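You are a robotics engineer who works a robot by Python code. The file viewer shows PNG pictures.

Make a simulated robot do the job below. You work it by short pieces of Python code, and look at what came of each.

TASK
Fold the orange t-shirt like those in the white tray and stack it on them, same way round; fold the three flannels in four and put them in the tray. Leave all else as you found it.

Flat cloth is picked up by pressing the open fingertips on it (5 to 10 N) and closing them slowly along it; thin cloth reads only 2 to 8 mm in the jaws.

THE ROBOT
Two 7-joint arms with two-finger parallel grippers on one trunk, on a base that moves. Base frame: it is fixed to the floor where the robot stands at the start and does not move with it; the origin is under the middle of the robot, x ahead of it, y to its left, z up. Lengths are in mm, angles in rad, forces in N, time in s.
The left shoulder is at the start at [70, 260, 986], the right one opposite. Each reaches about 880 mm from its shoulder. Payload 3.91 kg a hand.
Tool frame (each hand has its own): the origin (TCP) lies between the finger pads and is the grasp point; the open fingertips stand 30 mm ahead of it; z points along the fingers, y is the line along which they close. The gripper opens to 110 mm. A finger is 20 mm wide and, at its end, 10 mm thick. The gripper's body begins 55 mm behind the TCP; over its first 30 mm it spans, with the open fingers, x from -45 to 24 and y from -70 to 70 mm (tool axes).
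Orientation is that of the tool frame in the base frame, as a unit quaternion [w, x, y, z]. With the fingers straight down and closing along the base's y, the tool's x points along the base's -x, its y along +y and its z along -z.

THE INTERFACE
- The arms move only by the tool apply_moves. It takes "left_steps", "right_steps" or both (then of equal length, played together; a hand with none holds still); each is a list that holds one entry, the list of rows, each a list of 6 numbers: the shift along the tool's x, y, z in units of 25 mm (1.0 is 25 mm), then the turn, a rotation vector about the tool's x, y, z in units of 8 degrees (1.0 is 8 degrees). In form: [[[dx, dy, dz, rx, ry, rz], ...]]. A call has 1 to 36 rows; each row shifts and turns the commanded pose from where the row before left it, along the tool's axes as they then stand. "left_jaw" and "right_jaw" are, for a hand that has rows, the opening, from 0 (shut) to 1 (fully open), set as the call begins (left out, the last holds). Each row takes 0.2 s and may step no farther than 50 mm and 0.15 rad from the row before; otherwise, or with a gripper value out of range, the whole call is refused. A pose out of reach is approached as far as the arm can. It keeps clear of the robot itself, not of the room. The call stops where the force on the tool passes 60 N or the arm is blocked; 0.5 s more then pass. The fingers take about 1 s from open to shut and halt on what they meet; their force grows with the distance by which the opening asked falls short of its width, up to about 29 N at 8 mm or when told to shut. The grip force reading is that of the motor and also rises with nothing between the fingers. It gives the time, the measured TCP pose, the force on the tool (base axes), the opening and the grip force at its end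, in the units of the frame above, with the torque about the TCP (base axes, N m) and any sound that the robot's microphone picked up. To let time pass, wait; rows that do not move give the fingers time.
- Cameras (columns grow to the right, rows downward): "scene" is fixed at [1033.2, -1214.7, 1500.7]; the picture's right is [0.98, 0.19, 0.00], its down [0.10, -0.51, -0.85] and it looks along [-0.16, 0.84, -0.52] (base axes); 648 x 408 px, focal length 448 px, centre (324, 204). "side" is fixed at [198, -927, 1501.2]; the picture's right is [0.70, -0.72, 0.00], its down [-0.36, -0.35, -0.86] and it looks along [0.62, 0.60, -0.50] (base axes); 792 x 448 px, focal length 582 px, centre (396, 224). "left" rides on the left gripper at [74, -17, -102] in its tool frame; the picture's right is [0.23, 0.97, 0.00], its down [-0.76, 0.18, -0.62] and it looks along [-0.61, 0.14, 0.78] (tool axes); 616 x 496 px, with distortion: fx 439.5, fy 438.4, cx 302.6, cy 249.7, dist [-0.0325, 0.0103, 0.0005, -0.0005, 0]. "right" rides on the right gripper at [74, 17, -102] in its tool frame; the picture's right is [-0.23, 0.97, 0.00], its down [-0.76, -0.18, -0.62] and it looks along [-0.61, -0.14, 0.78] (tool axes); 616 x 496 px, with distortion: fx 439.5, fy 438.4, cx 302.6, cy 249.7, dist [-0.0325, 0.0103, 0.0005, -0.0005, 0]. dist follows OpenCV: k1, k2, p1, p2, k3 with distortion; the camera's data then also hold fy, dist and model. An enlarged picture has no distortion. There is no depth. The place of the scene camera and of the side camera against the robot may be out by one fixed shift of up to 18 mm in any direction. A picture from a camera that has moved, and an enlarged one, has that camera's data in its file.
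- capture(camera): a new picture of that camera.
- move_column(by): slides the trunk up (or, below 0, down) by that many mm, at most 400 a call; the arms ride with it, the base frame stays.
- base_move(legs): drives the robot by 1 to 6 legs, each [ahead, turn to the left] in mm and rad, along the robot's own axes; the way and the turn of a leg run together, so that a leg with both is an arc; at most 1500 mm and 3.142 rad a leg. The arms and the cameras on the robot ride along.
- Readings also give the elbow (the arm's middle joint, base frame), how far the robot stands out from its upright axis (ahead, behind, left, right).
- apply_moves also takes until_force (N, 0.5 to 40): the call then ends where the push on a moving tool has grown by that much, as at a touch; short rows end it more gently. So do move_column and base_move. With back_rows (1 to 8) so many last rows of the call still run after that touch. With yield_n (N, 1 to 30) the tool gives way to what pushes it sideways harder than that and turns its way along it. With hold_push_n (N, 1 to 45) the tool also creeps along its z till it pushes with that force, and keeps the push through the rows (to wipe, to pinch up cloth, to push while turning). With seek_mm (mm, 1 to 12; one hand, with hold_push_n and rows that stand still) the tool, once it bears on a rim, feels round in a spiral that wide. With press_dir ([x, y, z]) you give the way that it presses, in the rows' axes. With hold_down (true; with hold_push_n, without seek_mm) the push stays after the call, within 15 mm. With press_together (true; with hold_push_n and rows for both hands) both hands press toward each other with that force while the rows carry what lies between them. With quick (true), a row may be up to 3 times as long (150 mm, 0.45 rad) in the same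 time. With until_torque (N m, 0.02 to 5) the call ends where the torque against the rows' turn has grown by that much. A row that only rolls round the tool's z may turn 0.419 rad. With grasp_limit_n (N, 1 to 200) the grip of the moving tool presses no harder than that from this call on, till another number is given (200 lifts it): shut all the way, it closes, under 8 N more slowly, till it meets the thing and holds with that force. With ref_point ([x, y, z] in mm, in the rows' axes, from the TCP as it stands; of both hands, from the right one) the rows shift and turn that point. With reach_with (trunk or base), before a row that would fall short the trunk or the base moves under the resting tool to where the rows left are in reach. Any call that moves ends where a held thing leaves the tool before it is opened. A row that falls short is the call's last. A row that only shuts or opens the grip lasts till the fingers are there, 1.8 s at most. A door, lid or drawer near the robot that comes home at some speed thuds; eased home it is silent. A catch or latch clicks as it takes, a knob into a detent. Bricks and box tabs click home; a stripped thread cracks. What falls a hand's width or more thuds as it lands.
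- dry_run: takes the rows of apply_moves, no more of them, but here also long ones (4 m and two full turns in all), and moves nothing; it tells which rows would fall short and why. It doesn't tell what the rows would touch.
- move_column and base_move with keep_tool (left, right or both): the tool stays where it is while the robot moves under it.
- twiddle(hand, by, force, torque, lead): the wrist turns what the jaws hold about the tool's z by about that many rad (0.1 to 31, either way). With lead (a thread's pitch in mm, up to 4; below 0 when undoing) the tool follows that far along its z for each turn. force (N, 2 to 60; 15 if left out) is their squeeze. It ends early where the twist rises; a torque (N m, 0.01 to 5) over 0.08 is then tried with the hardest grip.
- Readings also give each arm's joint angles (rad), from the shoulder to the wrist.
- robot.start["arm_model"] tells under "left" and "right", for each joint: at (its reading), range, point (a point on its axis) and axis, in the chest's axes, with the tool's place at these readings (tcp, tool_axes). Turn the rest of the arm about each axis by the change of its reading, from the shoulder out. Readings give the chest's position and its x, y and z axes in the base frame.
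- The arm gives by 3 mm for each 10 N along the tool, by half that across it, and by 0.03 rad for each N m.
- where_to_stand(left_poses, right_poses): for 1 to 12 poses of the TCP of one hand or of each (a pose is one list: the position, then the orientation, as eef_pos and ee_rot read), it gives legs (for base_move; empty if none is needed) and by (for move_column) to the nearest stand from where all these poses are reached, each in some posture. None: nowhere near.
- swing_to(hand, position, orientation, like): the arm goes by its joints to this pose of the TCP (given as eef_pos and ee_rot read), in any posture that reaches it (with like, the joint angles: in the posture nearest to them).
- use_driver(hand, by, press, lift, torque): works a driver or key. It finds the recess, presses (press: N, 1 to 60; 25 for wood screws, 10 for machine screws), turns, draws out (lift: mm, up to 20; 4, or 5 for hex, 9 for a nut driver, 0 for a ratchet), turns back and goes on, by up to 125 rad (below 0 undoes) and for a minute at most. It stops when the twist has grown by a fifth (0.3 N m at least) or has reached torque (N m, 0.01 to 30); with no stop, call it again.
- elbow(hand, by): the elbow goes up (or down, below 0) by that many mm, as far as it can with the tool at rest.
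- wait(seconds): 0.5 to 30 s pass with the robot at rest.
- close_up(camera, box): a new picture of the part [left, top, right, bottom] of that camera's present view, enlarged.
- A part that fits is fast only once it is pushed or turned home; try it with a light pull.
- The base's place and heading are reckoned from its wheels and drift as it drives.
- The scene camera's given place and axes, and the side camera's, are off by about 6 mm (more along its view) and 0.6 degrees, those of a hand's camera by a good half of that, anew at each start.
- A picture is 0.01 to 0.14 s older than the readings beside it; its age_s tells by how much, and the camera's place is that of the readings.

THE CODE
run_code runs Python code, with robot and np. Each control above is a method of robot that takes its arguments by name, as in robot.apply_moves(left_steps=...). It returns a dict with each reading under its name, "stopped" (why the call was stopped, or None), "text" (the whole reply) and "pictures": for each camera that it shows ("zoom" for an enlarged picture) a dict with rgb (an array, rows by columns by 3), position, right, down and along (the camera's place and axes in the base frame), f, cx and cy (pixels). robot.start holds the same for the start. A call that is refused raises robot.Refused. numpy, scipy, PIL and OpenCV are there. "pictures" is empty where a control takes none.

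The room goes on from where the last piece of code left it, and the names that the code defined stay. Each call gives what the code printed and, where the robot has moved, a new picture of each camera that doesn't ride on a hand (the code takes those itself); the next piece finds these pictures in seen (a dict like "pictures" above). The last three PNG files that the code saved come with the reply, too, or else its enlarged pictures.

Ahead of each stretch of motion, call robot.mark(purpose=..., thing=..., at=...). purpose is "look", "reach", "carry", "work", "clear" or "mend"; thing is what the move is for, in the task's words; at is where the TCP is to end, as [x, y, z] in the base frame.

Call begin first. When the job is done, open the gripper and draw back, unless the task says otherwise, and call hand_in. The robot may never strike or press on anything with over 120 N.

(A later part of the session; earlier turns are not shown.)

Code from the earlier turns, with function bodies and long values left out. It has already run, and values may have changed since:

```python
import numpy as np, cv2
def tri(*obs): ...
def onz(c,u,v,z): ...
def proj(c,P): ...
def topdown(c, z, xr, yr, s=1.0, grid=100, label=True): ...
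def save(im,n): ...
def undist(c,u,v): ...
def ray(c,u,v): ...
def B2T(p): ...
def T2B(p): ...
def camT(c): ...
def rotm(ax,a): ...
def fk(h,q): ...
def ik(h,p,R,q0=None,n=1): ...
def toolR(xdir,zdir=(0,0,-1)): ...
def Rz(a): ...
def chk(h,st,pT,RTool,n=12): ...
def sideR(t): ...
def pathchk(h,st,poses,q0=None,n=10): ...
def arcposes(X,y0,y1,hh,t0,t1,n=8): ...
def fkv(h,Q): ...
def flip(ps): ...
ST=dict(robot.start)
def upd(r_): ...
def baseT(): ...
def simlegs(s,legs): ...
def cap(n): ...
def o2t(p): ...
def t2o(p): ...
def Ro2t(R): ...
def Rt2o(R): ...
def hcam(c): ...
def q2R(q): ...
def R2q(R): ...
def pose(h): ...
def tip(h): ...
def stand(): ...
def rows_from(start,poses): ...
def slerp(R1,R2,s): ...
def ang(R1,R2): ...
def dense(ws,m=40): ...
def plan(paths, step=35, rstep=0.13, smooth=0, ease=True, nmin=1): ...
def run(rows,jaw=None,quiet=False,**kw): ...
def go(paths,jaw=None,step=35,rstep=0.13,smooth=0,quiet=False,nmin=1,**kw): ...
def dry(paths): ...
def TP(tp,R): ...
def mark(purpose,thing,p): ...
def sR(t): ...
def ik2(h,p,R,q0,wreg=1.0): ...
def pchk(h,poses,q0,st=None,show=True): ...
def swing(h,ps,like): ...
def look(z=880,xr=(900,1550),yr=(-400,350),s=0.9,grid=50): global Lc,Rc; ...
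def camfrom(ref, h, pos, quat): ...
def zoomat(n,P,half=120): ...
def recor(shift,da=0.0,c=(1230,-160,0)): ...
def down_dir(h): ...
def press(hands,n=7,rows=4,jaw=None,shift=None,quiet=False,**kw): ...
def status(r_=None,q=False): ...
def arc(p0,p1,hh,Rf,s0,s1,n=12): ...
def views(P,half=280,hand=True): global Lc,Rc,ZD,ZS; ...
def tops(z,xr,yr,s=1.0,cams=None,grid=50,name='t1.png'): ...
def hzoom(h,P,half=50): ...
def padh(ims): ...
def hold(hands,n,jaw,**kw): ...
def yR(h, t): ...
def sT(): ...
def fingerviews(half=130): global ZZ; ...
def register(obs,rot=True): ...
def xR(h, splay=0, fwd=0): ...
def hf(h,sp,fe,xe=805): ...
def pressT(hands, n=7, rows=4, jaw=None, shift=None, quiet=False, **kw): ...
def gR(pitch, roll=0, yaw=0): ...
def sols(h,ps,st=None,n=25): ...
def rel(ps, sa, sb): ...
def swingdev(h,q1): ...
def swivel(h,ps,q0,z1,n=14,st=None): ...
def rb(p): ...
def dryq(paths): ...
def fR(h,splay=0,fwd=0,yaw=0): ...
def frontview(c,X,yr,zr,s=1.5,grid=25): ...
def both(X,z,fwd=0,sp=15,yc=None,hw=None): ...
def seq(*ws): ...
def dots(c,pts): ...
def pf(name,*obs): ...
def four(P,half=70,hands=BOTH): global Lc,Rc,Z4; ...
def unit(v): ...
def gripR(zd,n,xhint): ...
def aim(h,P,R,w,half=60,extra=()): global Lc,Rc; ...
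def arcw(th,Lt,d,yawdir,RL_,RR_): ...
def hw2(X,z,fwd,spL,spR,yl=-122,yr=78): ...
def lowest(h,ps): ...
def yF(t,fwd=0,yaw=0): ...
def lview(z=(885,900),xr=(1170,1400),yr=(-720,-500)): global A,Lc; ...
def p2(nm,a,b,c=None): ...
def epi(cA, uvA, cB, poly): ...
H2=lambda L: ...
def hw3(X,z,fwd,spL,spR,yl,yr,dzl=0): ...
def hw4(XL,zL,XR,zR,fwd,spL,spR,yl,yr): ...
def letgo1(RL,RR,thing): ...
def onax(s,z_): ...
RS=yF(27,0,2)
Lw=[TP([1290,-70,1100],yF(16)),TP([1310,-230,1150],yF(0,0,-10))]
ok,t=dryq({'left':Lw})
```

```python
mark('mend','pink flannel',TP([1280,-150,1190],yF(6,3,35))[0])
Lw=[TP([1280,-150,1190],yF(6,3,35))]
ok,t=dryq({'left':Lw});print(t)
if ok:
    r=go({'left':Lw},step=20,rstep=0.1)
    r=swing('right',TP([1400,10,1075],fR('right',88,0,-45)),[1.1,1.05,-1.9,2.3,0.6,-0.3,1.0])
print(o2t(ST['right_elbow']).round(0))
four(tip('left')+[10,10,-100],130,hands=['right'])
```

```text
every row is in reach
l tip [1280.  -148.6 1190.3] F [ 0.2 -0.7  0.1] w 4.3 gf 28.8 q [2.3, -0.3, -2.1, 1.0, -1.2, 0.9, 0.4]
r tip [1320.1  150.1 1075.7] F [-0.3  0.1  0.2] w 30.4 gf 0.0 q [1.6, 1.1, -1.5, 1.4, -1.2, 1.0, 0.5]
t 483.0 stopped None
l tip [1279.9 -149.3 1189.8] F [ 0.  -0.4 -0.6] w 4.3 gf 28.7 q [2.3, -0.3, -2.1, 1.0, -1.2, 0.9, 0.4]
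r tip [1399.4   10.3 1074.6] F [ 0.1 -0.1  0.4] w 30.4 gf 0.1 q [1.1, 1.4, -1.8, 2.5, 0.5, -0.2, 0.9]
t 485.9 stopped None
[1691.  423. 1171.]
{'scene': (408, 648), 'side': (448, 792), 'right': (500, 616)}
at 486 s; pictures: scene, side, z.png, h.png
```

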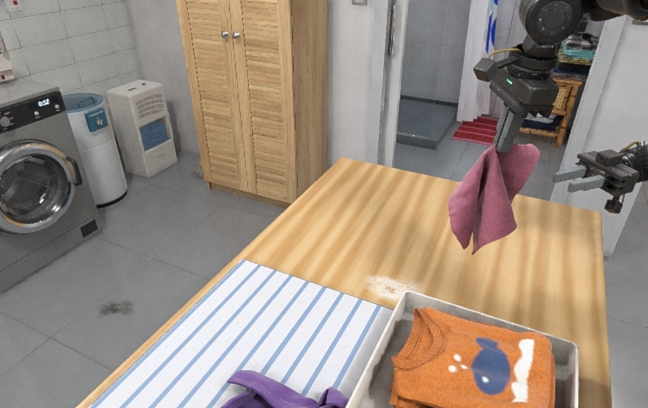

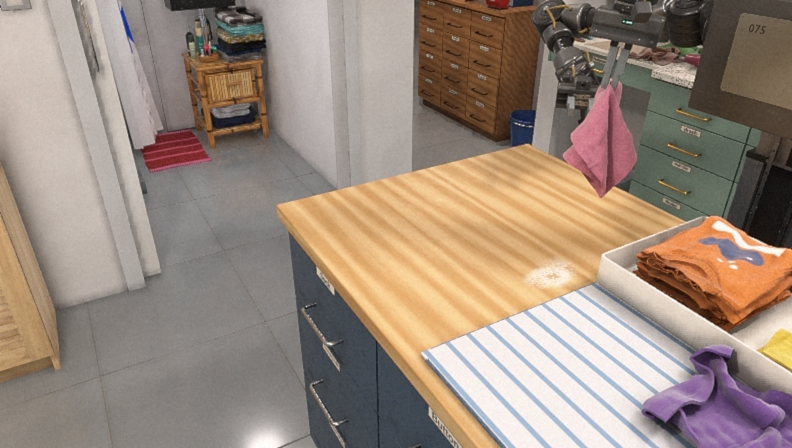

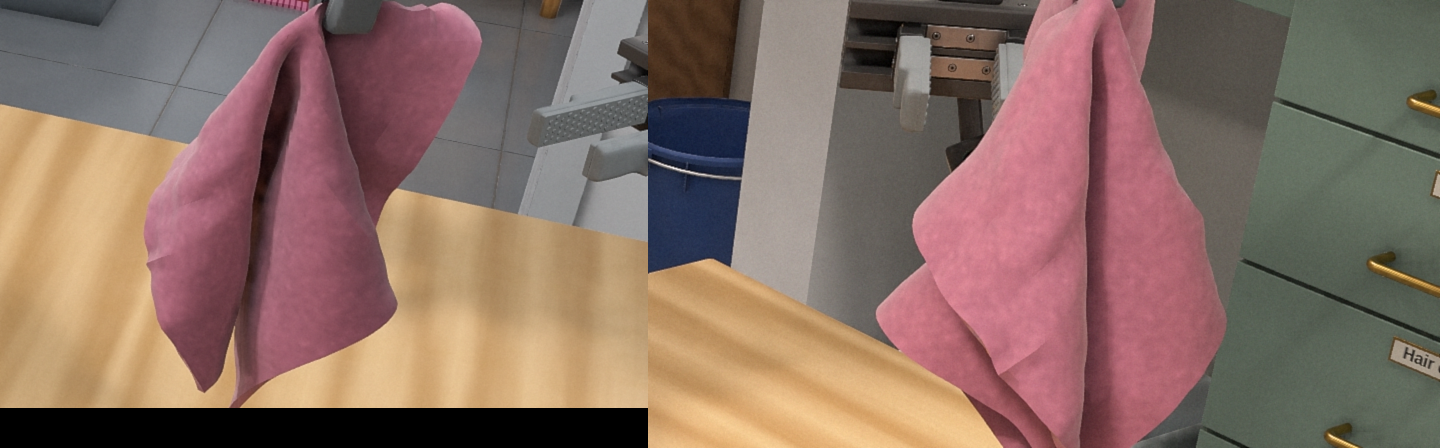

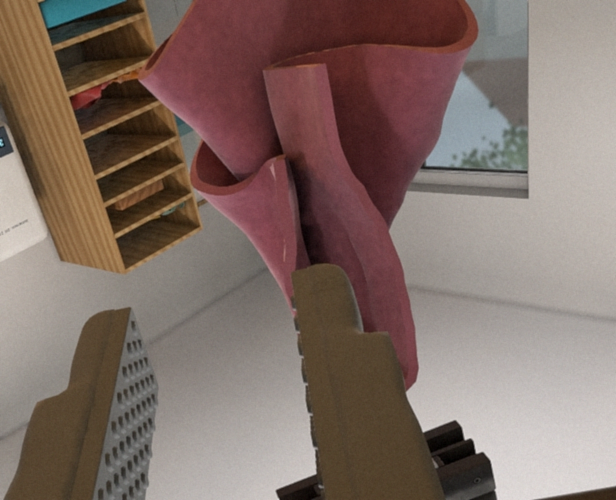

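```python
Rc=hcam(cap('right'));Lc=hcam(cap('left'))
B=hzoom('right',np.array([1295,-135,1085.]),75)
Bf=hzoom('right',np.array([1280,-150,1060.]),150)
A=zoomat('scene',np.array([1285,-145,1080.]),190)
save(padh([B['rgb'],Bf['rgb']]),'h.png');save(padh([A['rgb'],Lc['rgb']]),'z.png')
for uv in((265,68),(328,63),(285,155),(195,175)):
    o,d=ray(Z4['right'],*uv);print(uv,[((o+d*s).round(0).tolist(),np.round(proj(A,o+d*s)).tolist()) for s in(290,310,330,350)])
```

```text
(265, 68) [([1305.0, -109.0, 1055.0], [362.0, 220.0]), ([1291.0, -122.0, 1058.0], [334.0, 221.0]), ([1277.0, -136.0, 1062.0], [305.0, 222.0]), ([1263.0, -150.0, 1065.0], [276.0, 223.0])]
(328, 63) [([1321.0, -122.0, 1058.0], [389.0, 233.0]), ([1308.0, -137.0, 1062.0], [362.0, 235.0]), ([1295.0, -152.0, 1065.0], [335.0, 237.0]), ([1282.0, -167.0, 1069.0], [308.0, 240.0])]
(285, 155) [([1311.0, -105.0, 1083.0], [383.0, 178.0]), ([1297.0, -119.0, 1088.0], [356.0, 175.0]), ([1283.0, -133.0, 1093.0], [328.0, 173.0]), ([1270.0, -146.0, 1098.0], [301.0, 170.0])]
(195, 175) [([1289.0, -81.0, 1082.0], [348.0, 152.0]), ([1274.0, -93.0, 1087.0], [319.0, 147.0]), ([1259.0, -106.0, 1092.0], [290.0, 143.0]), ([1243.0, -118.0, 1097.0], [261.0, 139.0])]
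at 487 s; pictures: h.png, z.png
```

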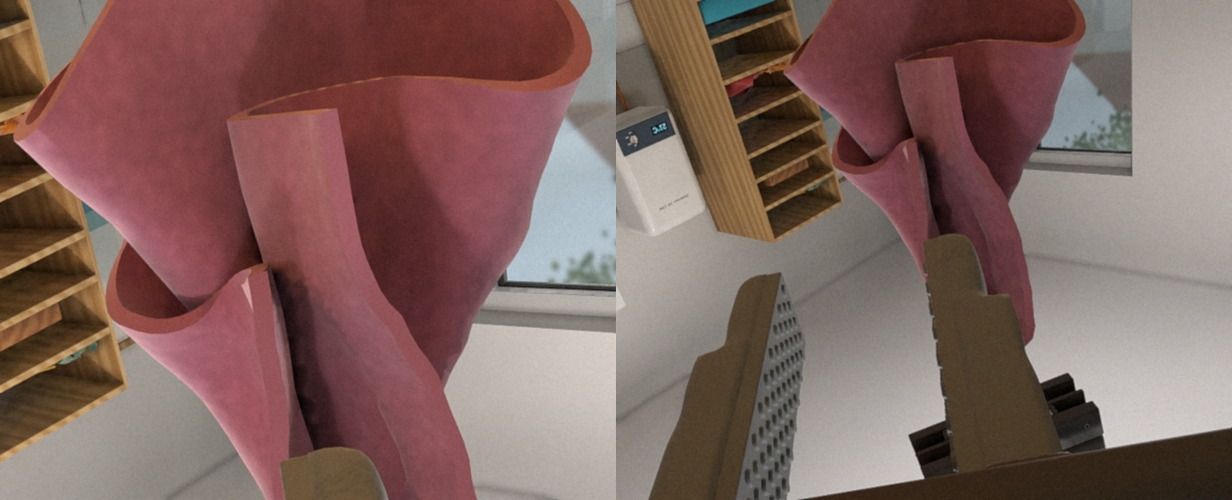

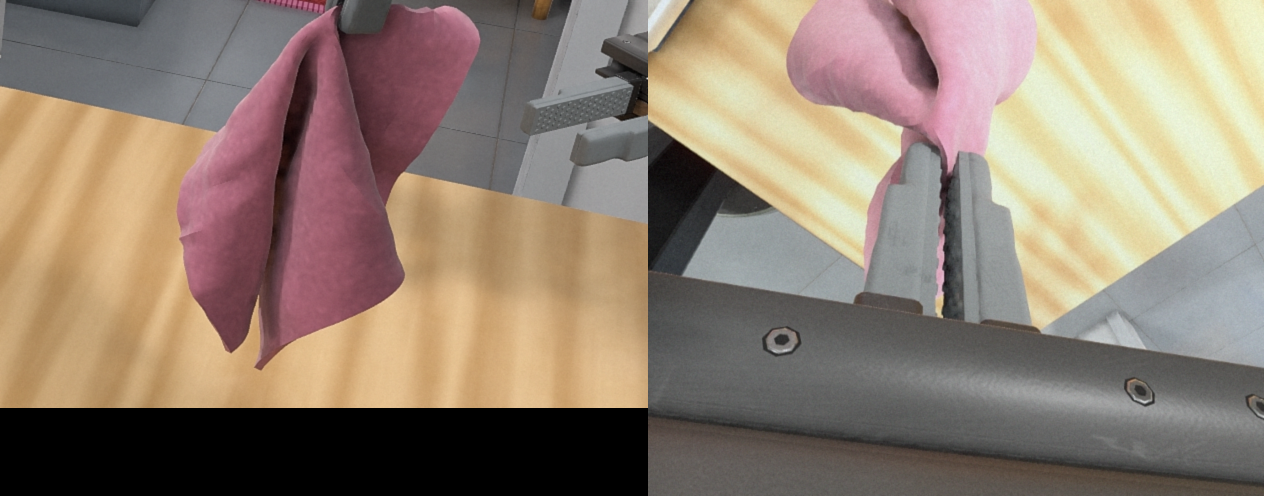

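```python
Lw=[TP([1345,-120,1105],yF(4,0,8)),TP([1335,-110,1058],yF(2,0,2)),TP([1275,-105,1005],yF(2,5,0)),TP([1205,-105,945],yF(4,12,0)),TP([1185,-105,915],yF(4,15,0))]
Rf_=fR('right',15,0)
Rw=[TP([1410,75,1070],slerp(pose('right')[1],Rf_,0.25)),TP([1400,105,1060],slerp(pose('right')[1],Rf_,0.45)),TP([1385,120,1050],slerp(pose('right')[1],Rf_,0.68)),TP([1370,115,1040],slerp(pose('right')[1],Rf_,0.9)),TP([1365,110,1030],Rf_)]
ok,t=dryq({'left':Lw,'right':Rw});print(t)
if ok: r=go({'left':Lw,'right':Rw},step=20,rstep=0.12,smooth=5)
views(np.array([1270,-100,900.]),200)
```

```text
left hand would fall short: row 5 (row 5: joint 2 at its end (1 is at the shoulder); short by 27.0 mm and 0.035 rad; another posture of the arm reaches the last pose; with reach_with the robot looks for a place from which the rows are in reach)
at 487 s; pictures: scene, side, z.png, h.png
```

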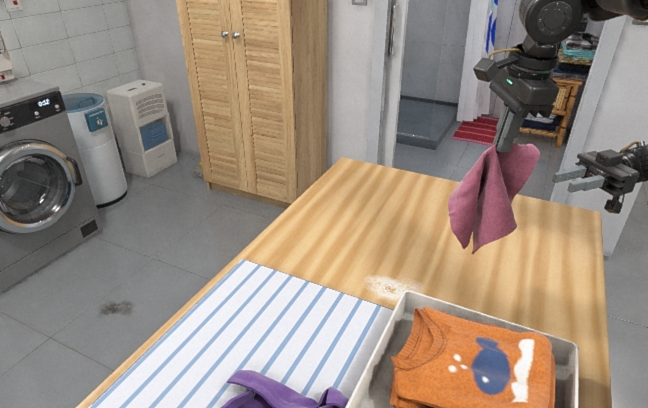

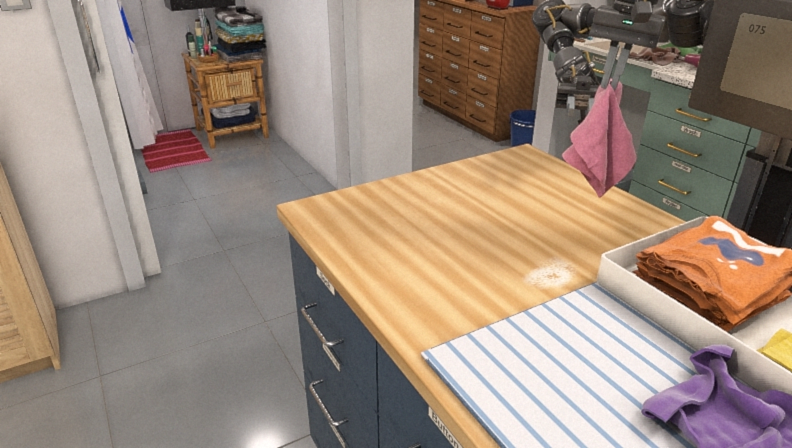

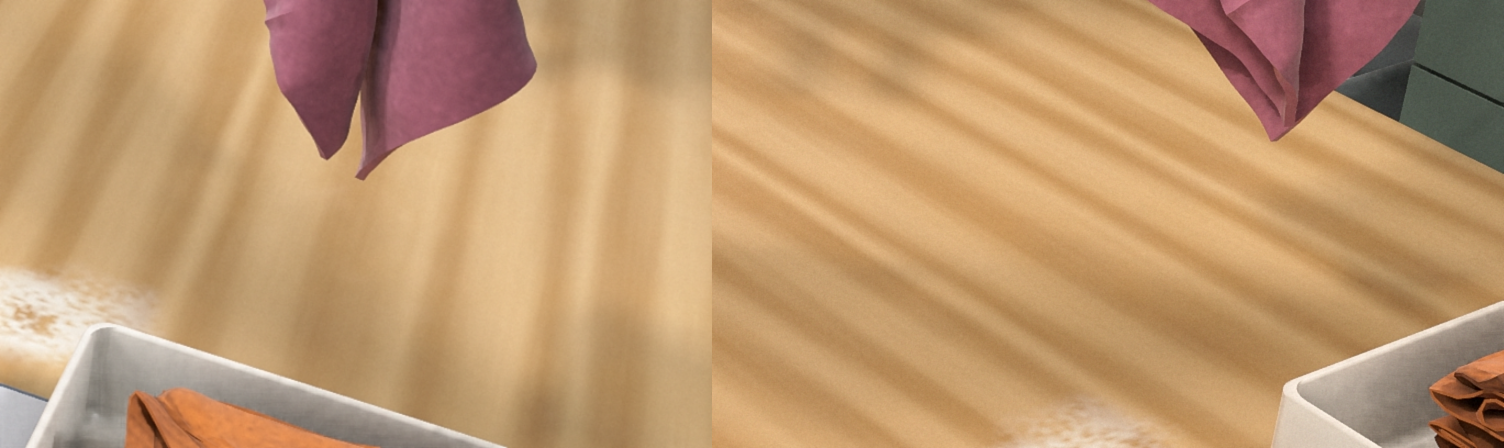

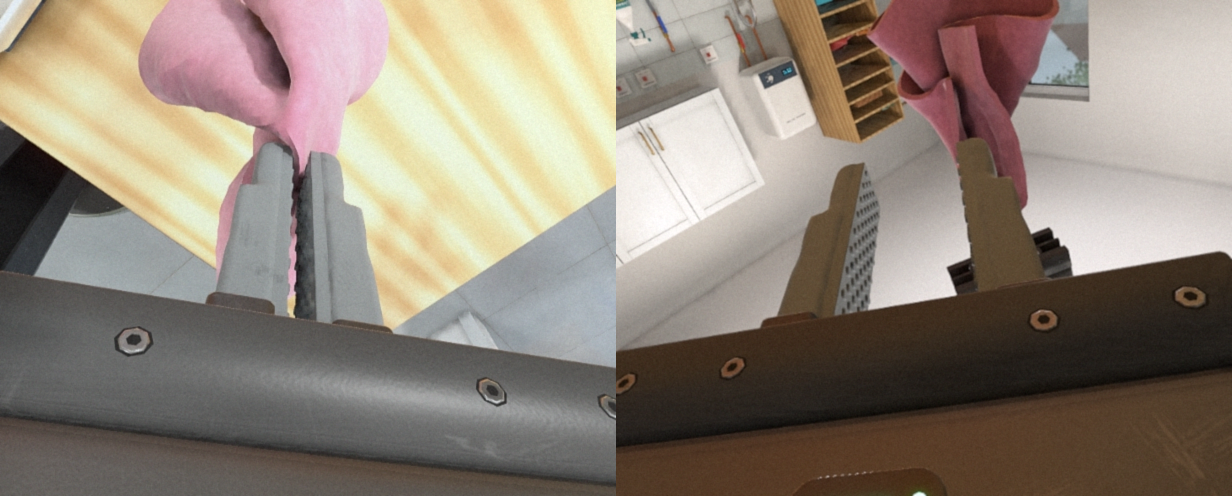

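```python
for P in([1290,-50,880],[1310,-70,880],[1320,-90,880],[1300,-110,880]):
    pchk('left',[TP(P,yF(0))],[1.7,-0.1,-1.8,1.1,-1.0,0.3,0.0])
Lw=[TP([1345,-125,1105],yF(6,0,8)),TP([1335,-120,1058],yF(8,0,2)),TP([1275,-120,1005],yF(10,3,0)),TP([1205,-120,945],yF(14,8,0)),TP([1187,-120,915],yF(15,10,0))]
ok,t=dryq({'left':Lw,'right':Rw});print(t)
if ok: r=go({'left':Lw,'right':Rw},step=20,rstep=0.12,smooth=5)
views(np.array([1270,-110,900.]),200)
```

```text
left [1290  -50  910] 32.7 [ 1.52 -0.38 -1.74  0.79 -1.3   0.06 -0.39] elbow [1441 -295 1206]
left [1310  -70  910] 16.1 [ 1.52 -0.38 -1.73  0.82 -1.37  0.06 -0.36] elbow [1441 -295 1207]
left [1320  -90  910] 2.7 [ 1.54 -0.38 -1.78  0.84 -1.4   0.11 -0.34] elbow [1440 -295 1211]
left [1300 -110  910] 0.2 [ 1.66 -0.38 -2.08  0.91 -1.17  0.39 -0.23] elbow [1439 -298 1243]
every row is in reach
l tip [1187.5 -119.9  915.5] F [ 0.5 -0.8  0.2] w 4.0 gf 28.4 q [1.7, -0.2, -2.2, 0.9, -0.8, 0.4, -0.3]
r tip [1365.7  109.8 1030.1] F [-0.1  0.2  0. ] w 30.4 gf 0.1 q [1.9, 1.0, -1.8, 2.0, -1.3, 0.4, 1.0]
t 491.6 stopped None
at 492 s; pictures: scene, side, z.png, h.png
```

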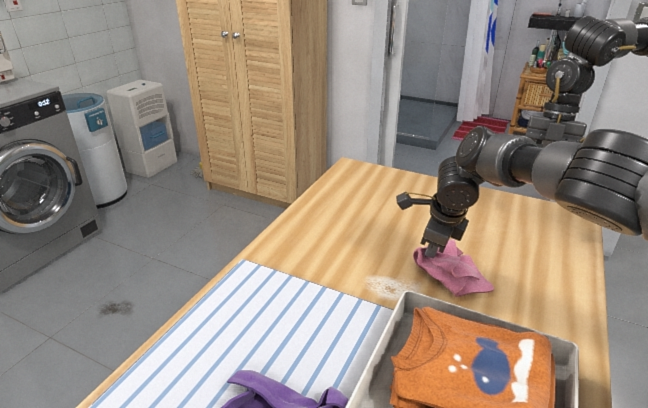

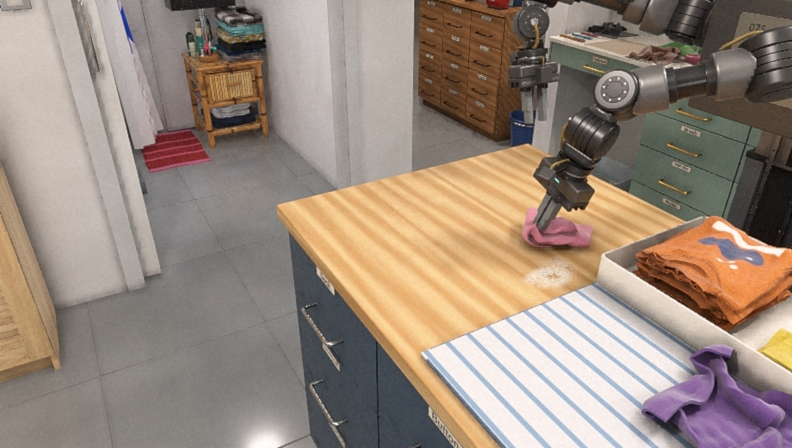

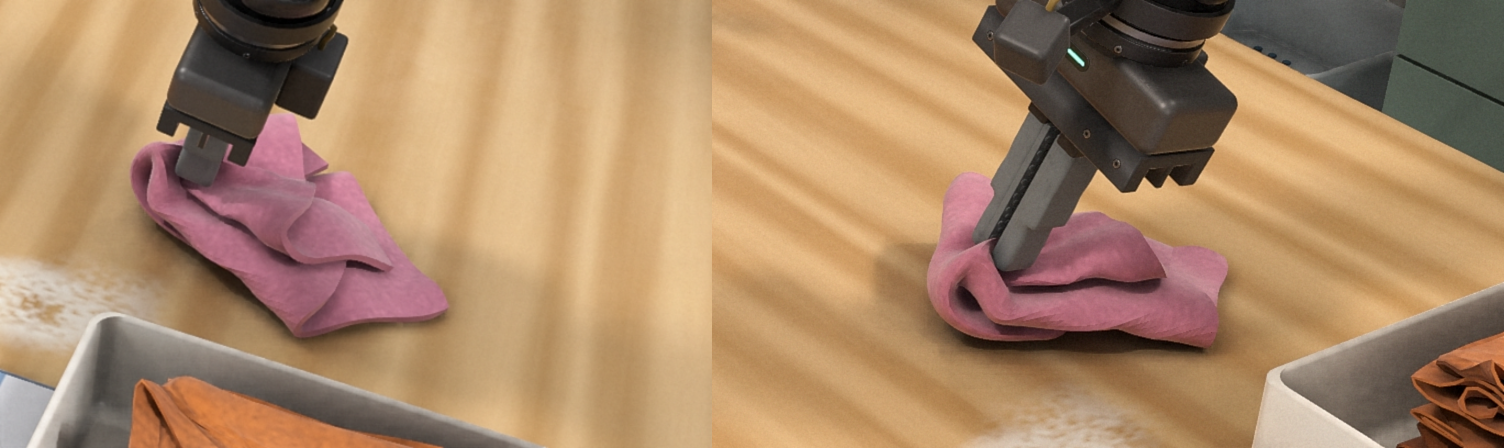

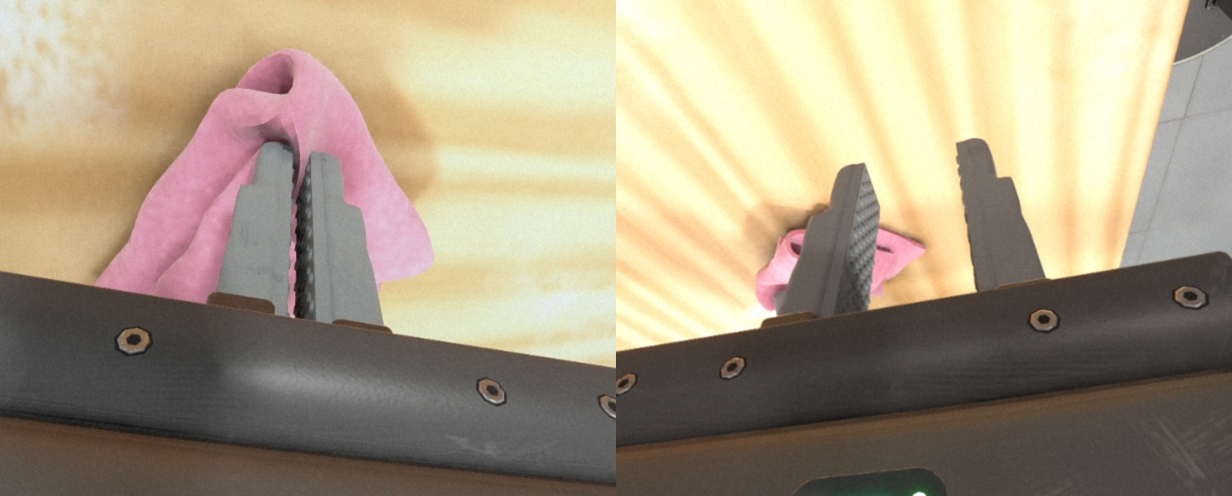

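```python
r=hold(['left'],2,22,quiet=True)
Lw=[TP(tip('left')+[5,-15,55],pose('left')[1]),TP([1330,-200,1030],slerp(pose('left')[1],fR('left',10,0),0.7))]
ok,t=dryq({'left':Lw});print(t)
if ok: r=go({'left':Lw},jaw=28,step=30,smooth=5)
four(np.array([1260,-100,890.]),130,hands=['left','right'])
```

```text
every row is in reach
l tip [1330.3 -199.9 1030.5] F [ 0.1 -0.6  0. ] w 28.1 gf 0.0 q [1.9, 0.1, -1.8, 1.7, -1.2, 0.3, 1.1]
r tip [1365.4  109.8 1030.5] F [-0.5  0.1 -0.1] w 30.4 gf 0.0 q [2.0, 0.9, -1.8, 1.9, -1.3, 0.4, 1.0]
t 495.7 stopped None
{'scene': (408, 648), 'side': (448, 792), 'left': (500, 616), 'right': (500, 616)}
at 496 s; pictures: scene, side, z.png, h.png
```

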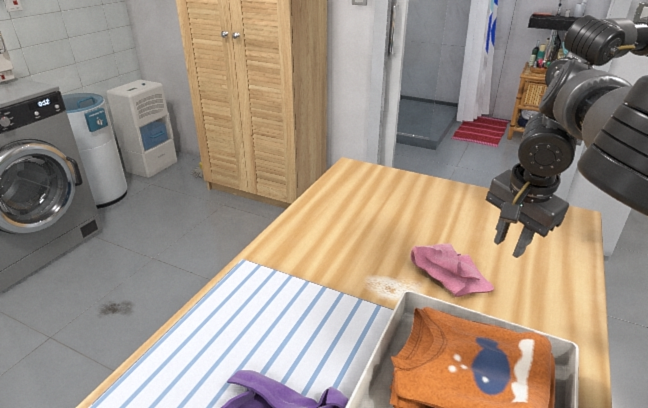

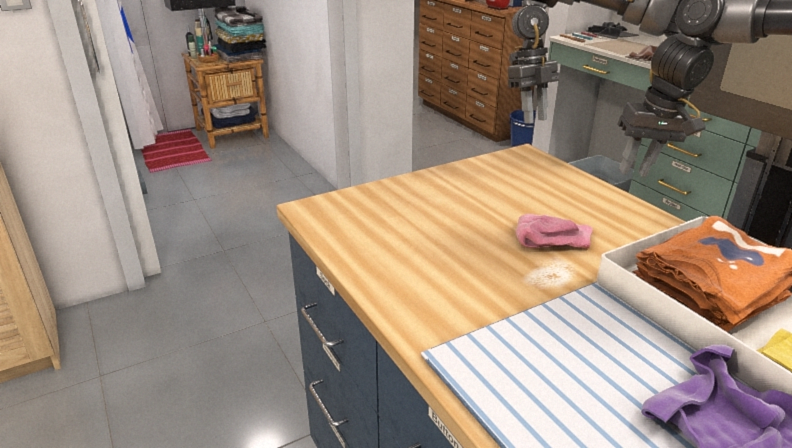

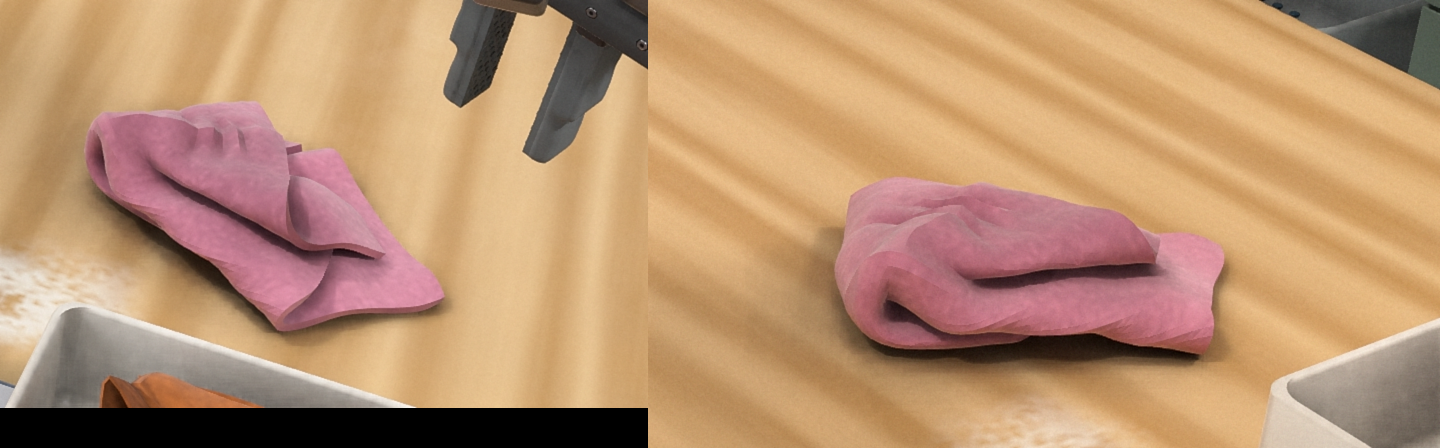

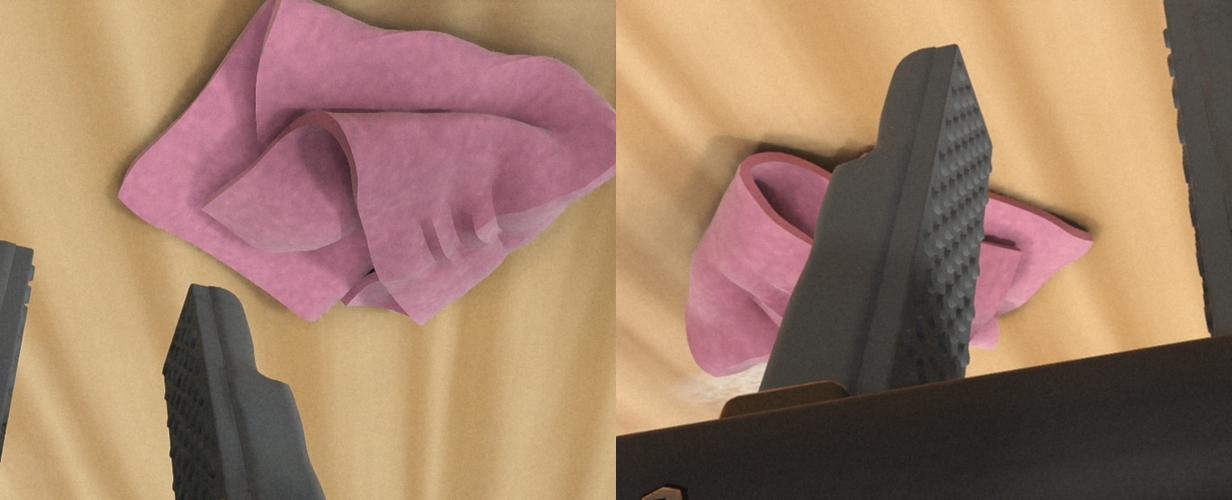

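```python
z=Z4
K=pf('K1',(z['left'],203,208),(z['scene'],385,253),(z['right'],1021-616,251));pf('K1 hands',(z['left'],203,208),(z['right'],1021-616,251))
M=pf('M',(z['left'],118,196),(z['scene'],444,298),(z['right'],1094-616,239));pf('M hands',(z['left'],118,196),(z['right'],1094-616,239))
print('K edge -Y',epi(z['left'],(300,120),z['scene'],[(385,253),(340,248),(310,250),(290,240)]))
print('K edge +Y',epi(z['left'],(255,250),z['scene'],[(385,253),(360,215),(320,182),(295,175)]))
save(np.hstack([topdown(c_,z_,(1140,1360),(-220,-20),3,grid=20) for c_,z_ in((z['left'],880),(z['left'],897))]),'t1.png')
```

```text
K1 [1295. -123.  884.] [5.0, 5.4, 1.9]
K1 hands [1295. -126.  879.] [0.5, 0.5]
M [1326. -134.  876.] [4.9, 5.4, 2.0]
M hands [1327. -137.  872.] [0.6, 0.6]
K edge -Y (array([1265., -172.,  919.]), 0.1, array([313., 250.]))
K edge +Y (array([1281., -115.,  899.]), 0.0, array([364., 221.]))
at 496 s; pictures: t1.png
```

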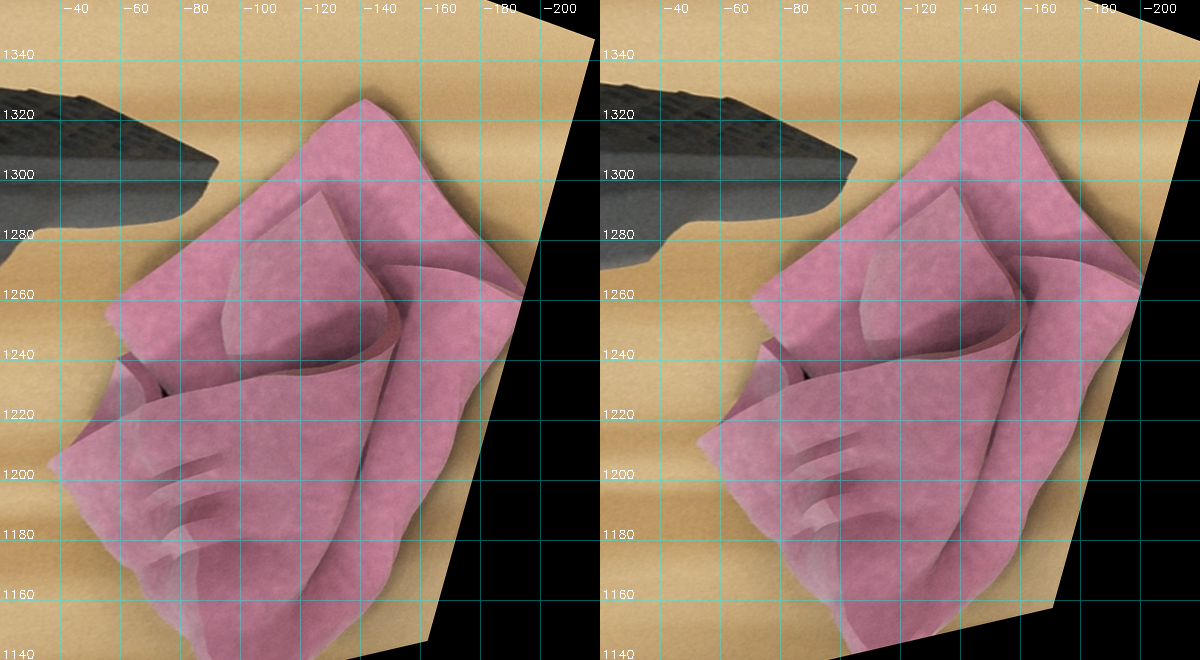

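```python
RK=fR('left',13,12,-8);print(RK.round(2))
G=np.array([1286,-129,889.])
Lw=[TP([1305,-160,960],slerp(pose('left')[1],RK,0.7)),TP(G-25*RK[:,2],RK)]
Rw=[TP([1355,85,1010],fR('right',20,0)),TP([1345,50,985],fR('right',25,3))]
ok,t=dryq({'left':Lw+[TP(G,RK),TP(G+[-14,0,0],RK)],'right':Rw+Rw[-1:]*2});print(t)
if ok:
    mark('reach','pink flannel corner',TP(G,RK)[0])
    r=go({'left':Lw,'right':Rw},jaw={'left':30,'right':28},step=25,smooth=5)
c,im=aim('left',G,RK,30,55,[(1297,-130,888)])
A=zoomat('scene',np.array([1290,-130,895.]),70)
save(padh([A['rgb'],im]),'h.png')
```

```text
[[-0.18 -0.97 -0.17]
 [-0.96  0.14  0.25]
 [-0.22  0.21 -0.95]]
every row is in reach
l tip [1291.  -135.3  912.7] F [ 0.1 -0.5 -0.1] w 31.0 gf 0.1 q [1.7, -0.0, -1.8, 1.4, -1.0, -0.0, 1.3]
r tip [1344.9   49.1  984.7] F [-0.1  0.2  0.2] w 27.4 gf 0.0 q [1.8, 0.9, -1.8, 1.9, -1.1, 0.3, 1.1]
t 497.5 stopped None
at 497 s; pictures: scene, side, h.png
```

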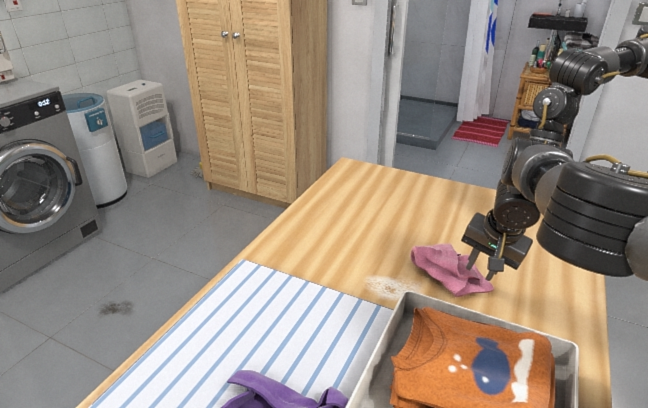

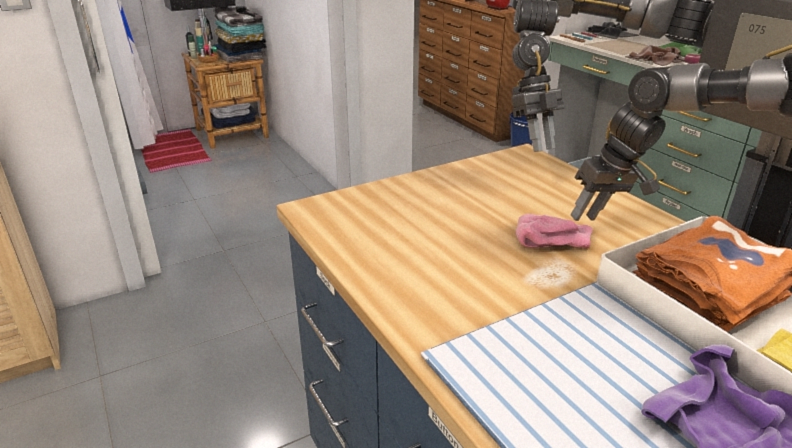

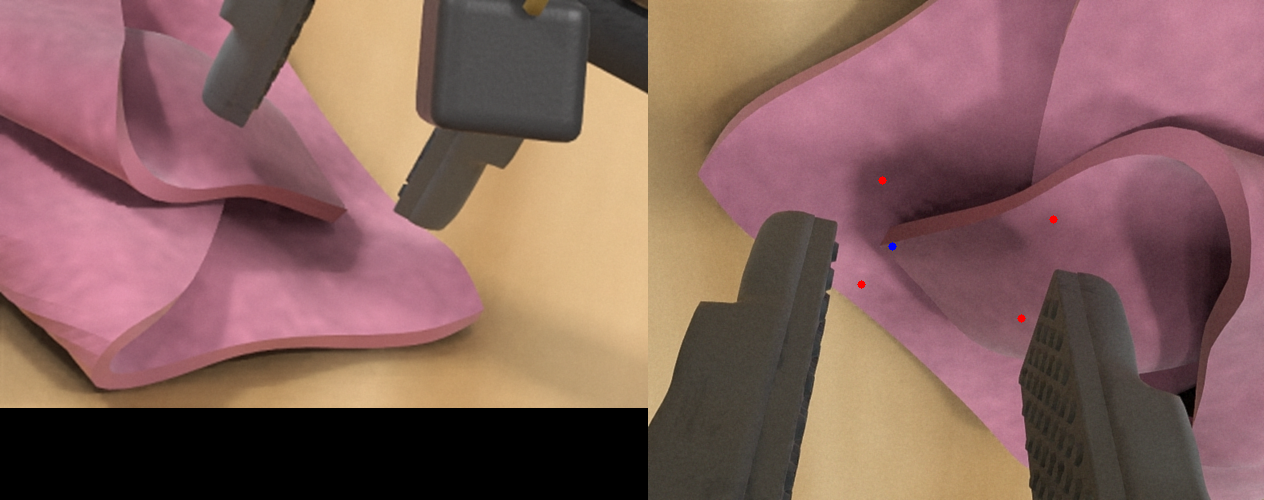

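```python
K=pf('K1',(Z4['left'],203,208),(c,884-648,243))
uy=RK[:,1]*np.sign(RK[0,1])
G=K*[1,1,0]-(15-4)*uy*[1,1,0]+[0,1,890];print(G)
r=go({'left':[TP(G,RK)]},step=10)
for d,dz,j in((5,-1,20),(10,-2,9),(13,-2.5,0)):
    r=go({'left':[TP(G-d*uy*[1,1,0]+[0,0,dz],RK)]},jaw=j,nmin=2,quiet=True)
r=hold(['left'],1,0)
r=go({'left':[TP(tip('left')+[0,-8,28],RK)]},step=12)
four(np.array([1280,-135,900.]),90,hands=['left'])
```

```text
K1 [1298. -133.  890.] [1.1, 1.1]
[1287.12666855 -130.30387674  890.        ]
l tip [1286.6 -130.5  890.5] F [ 0.6 -0.8  1.2] w 31.0 gf 0.4 q [1.6, -0.0, -1.9, 1.4, -1.0, -0.0, 1.3]
r tip [1345.    49.5  984.7] F [-0.1  0.1  0.3] w 27.4 gf 0.1 q [1.8, 0.9, -1.8, 1.9, -1.1, 0.3, 1.1]
t 498.4 stopped None
l tip [1274.7 -128.4  887.5] F [ 1.1 -1.   1.6] w 0.0 gf 0.0 q [1.6, -0.1, -1.9, 1.3, -1.0, -0.0, 1.2]
r tip [1345.1   49.5  984.8] F [-0.1  0.2  0.2] w 27.4 gf 0.1 q [1.8, 0.9, -1.8, 1.9, -1.1, 0.3, 1.1]
t 501.3 stopped None | left_mean force: [0.81, -1.15, 1.65] / right_mean force: [-0.14, 0.14, 0.34]
l tip [1274.3 -136.3  915.8] F [ 0.5 -0.6  0.1] w 0.0 gf 0.1 q [1.7, -0.0, -1.8, 1.4, -1.0, 0.0, 1.2]
r tip [1345.2   49.6  984.8] F [-0.1  0.2  0.3] w 27.4 gf 0.1 q [1.8, 0.9, -1.8, 1.9, -1.1, 0.3, 1.1]
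t 502.4 stopped None
{'scene': (408, 648), 'side': (448, 792), 'left': (500, 616)}
at 502 s; pictures: scene, side, z.png, h.png
```

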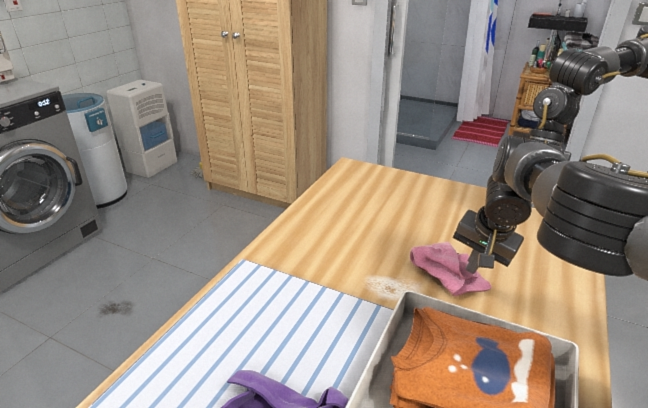

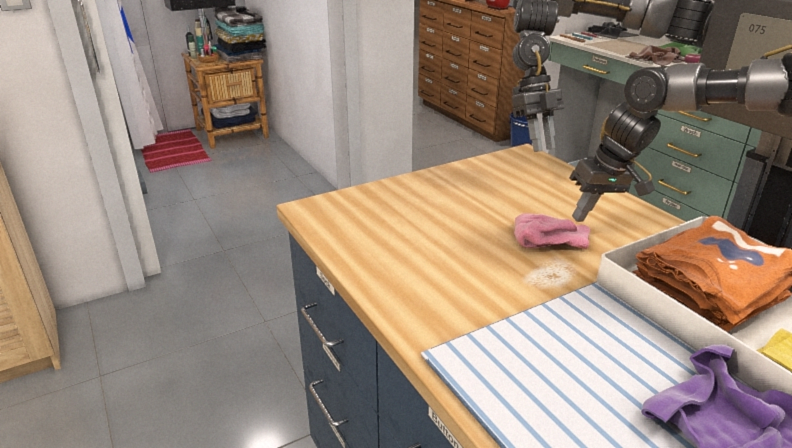

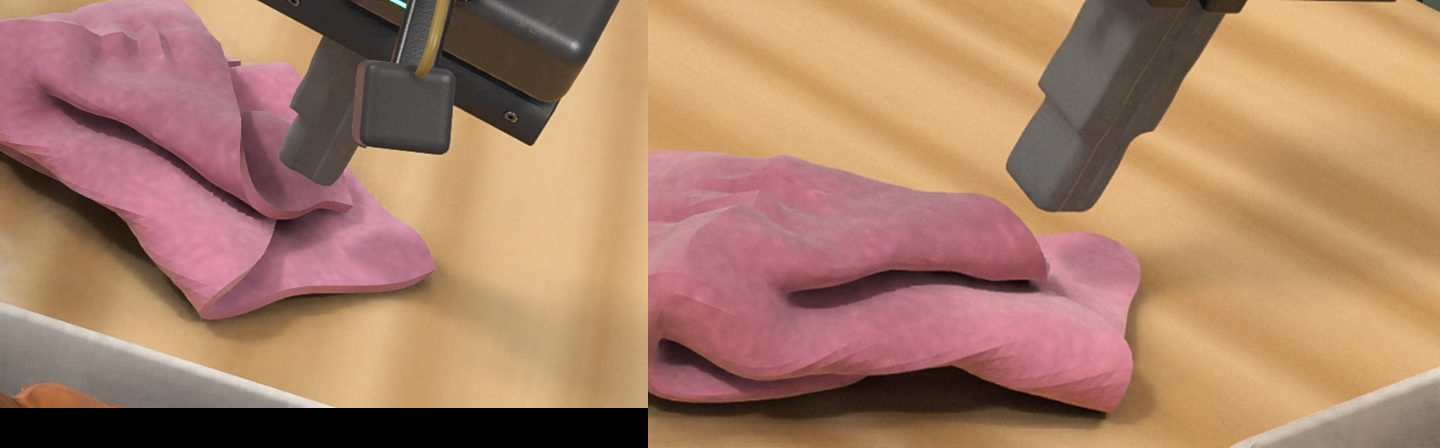

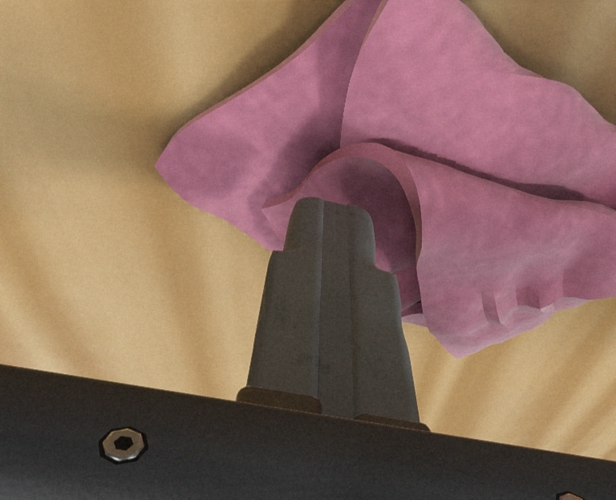

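```python
z=Z4
K=pf('K1',(z['left'],261,208),(z['scene'],352,205))
M=pf('M',(z['left'],155,166),(z['scene'],436,268))
print('edge',epi(z['left'],(300,185),z['scene'],[(352,205),(320,205),(290,215),(270,215)]))
for fw,sp,yw in((32,15,-8),(35,20,-10)):
    R_=fR('left',sp,fw,yw);print(R_[:,2].round(2));pchk('left',[TP([1300,-135,900],R_),TP([1275,-130,893],R_)],ST['left_joint angles']);print(lowest('left',TP([1275,-130,893],R_)))
```

```text
K1 [1292. -149.  913.] [2.5, 2.5]
M [1319. -154.  902.] [0.4, 0.4]
edge (array([1286., -165.,  924.]), 0.0, array([339., 205.]))
[-0.47  0.33 -0.82]
left [1314 -145  925] 0.0 [ 1.6   0.05 -1.9   1.75 -0.92 -0.56  1.37] elbow [1401 -453 1228]
left [1289 -140  918] 0.0 [ 1.56  0.05 -1.88  1.64 -0.89 -0.52  1.26] elbow [1402 -453 1215]
(array([1367., -189.,  920.]), np.float64(-267.0))
[-0.47  0.43 -0.77]
left [1314 -148  923] 0.0 [ 1.56  0.14 -1.9   1.8  -0.75 -0.61  1.18] elbow [1402 -488 1213]
left [1289 -143  916] 0.0 [ 1.54  0.13 -1.91  1.7  -0.7  -0.55  1.1 ] elbow [1402 -483 1207]
(array([1363., -198.,  912.]), np.float64(-277.0))
at 502 s; pictures: none, as the robot has not moved
```

```python
B=hzoom('right',np.array([1290,-135,890.]),60);save(B['rgb'],'h.png')
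```

```text
at 502 s; pictures: h.png
```

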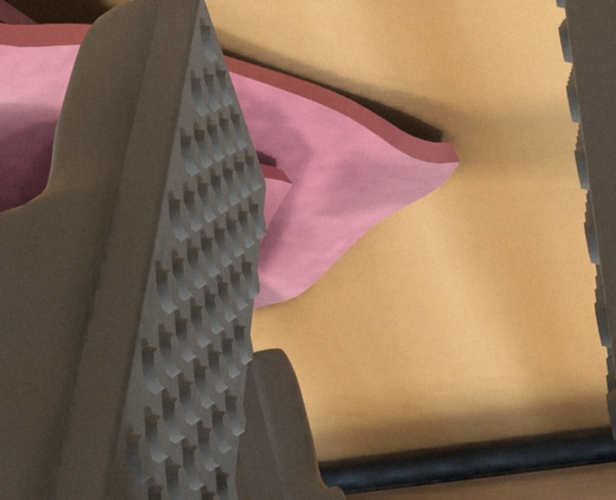

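```python
K=pf('K1',(z['left'],261,208),(B,292,181));M=pf('M',(z['left'],155,166),(B,458,161))
print(onz(z['left'],155,166,880).round(0),onz(B,458,161,880).round(0))
```

```text
K1 [1292. -121.  882.] [1.2, 1.2]
M [1322. -134.  875.] [1.8, 1.8]
[1323. -138.  880.] [1322. -126.  880.]
at 502 s; pictures: none, as the robot has not moved
```

```python
RK=fR('left',4,4,-4);uy=RK[:,1]*np.sign(RK[0,1])
G=np.array([1323,-138,0])-(15-4)*uy*[1,1,0]+[0,0,879]
Lw=[TP([1300,-140,915],RK),TP(G+[0,0,14],RK),TP(G,RK)]
pchk('left',Lw+[TP(G+[-14,0,0],RK)],ST['left_joint angles'])
ok,t=dryq({'left':Lw+[TP(G+[-14,0,0],RK)]});print(t)
if ok:
    mark('mend','pink flannel corner',TP(G,RK)[0])
    r=go({'left':Lw},jaw=30,step=12,smooth=2)
four(np.array([1312,-138,885.]),60,hands=['left','right'])
```

```text
left [1302 -142  945] 0.0 [ 1.77 -0.19 -2.03  1.27 -1.06  0.27  1.44] elbow [1419 -366 1287]
left [1314 -139  923] 0.0 [ 1.73 -0.19 -2.02  1.3  -1.06  0.21  1.46] elbow [1416 -366 1271]
left [1314 -139  909] 0.0 [ 1.69 -0.19 -2.02  1.28 -1.06  0.19  1.44] elbow [1415 -365 1258]
left [1300 -139  909] 0.0 [ 1.69 -0.21 -2.03  1.21 -1.06  0.22  1.39] elbow [1416 -360 1256]
every row is in reach
l tip [1312.1 -137.1  878.6] F [-0.  -0.7  0.9] w 30.0 gf 0.3 q [1.6, -0.2, -1.9, 1.2, -1.2, 0.1, 1.4]
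r tip [1345.1   49.5  984.7] F [-0.2 -0.1  0.2] w 27.4 gf 0.0 q [1.8, 0.9, -1.8, 1.9, -1.1, 0.3, 1.1]
t 504.1 stopped None
{'scene': (408, 648), 'side': (448, 792), 'left': (500, 616), 'right': (500, 616)}
at 504 s; pictures: scene, side, z.png, h.png
```

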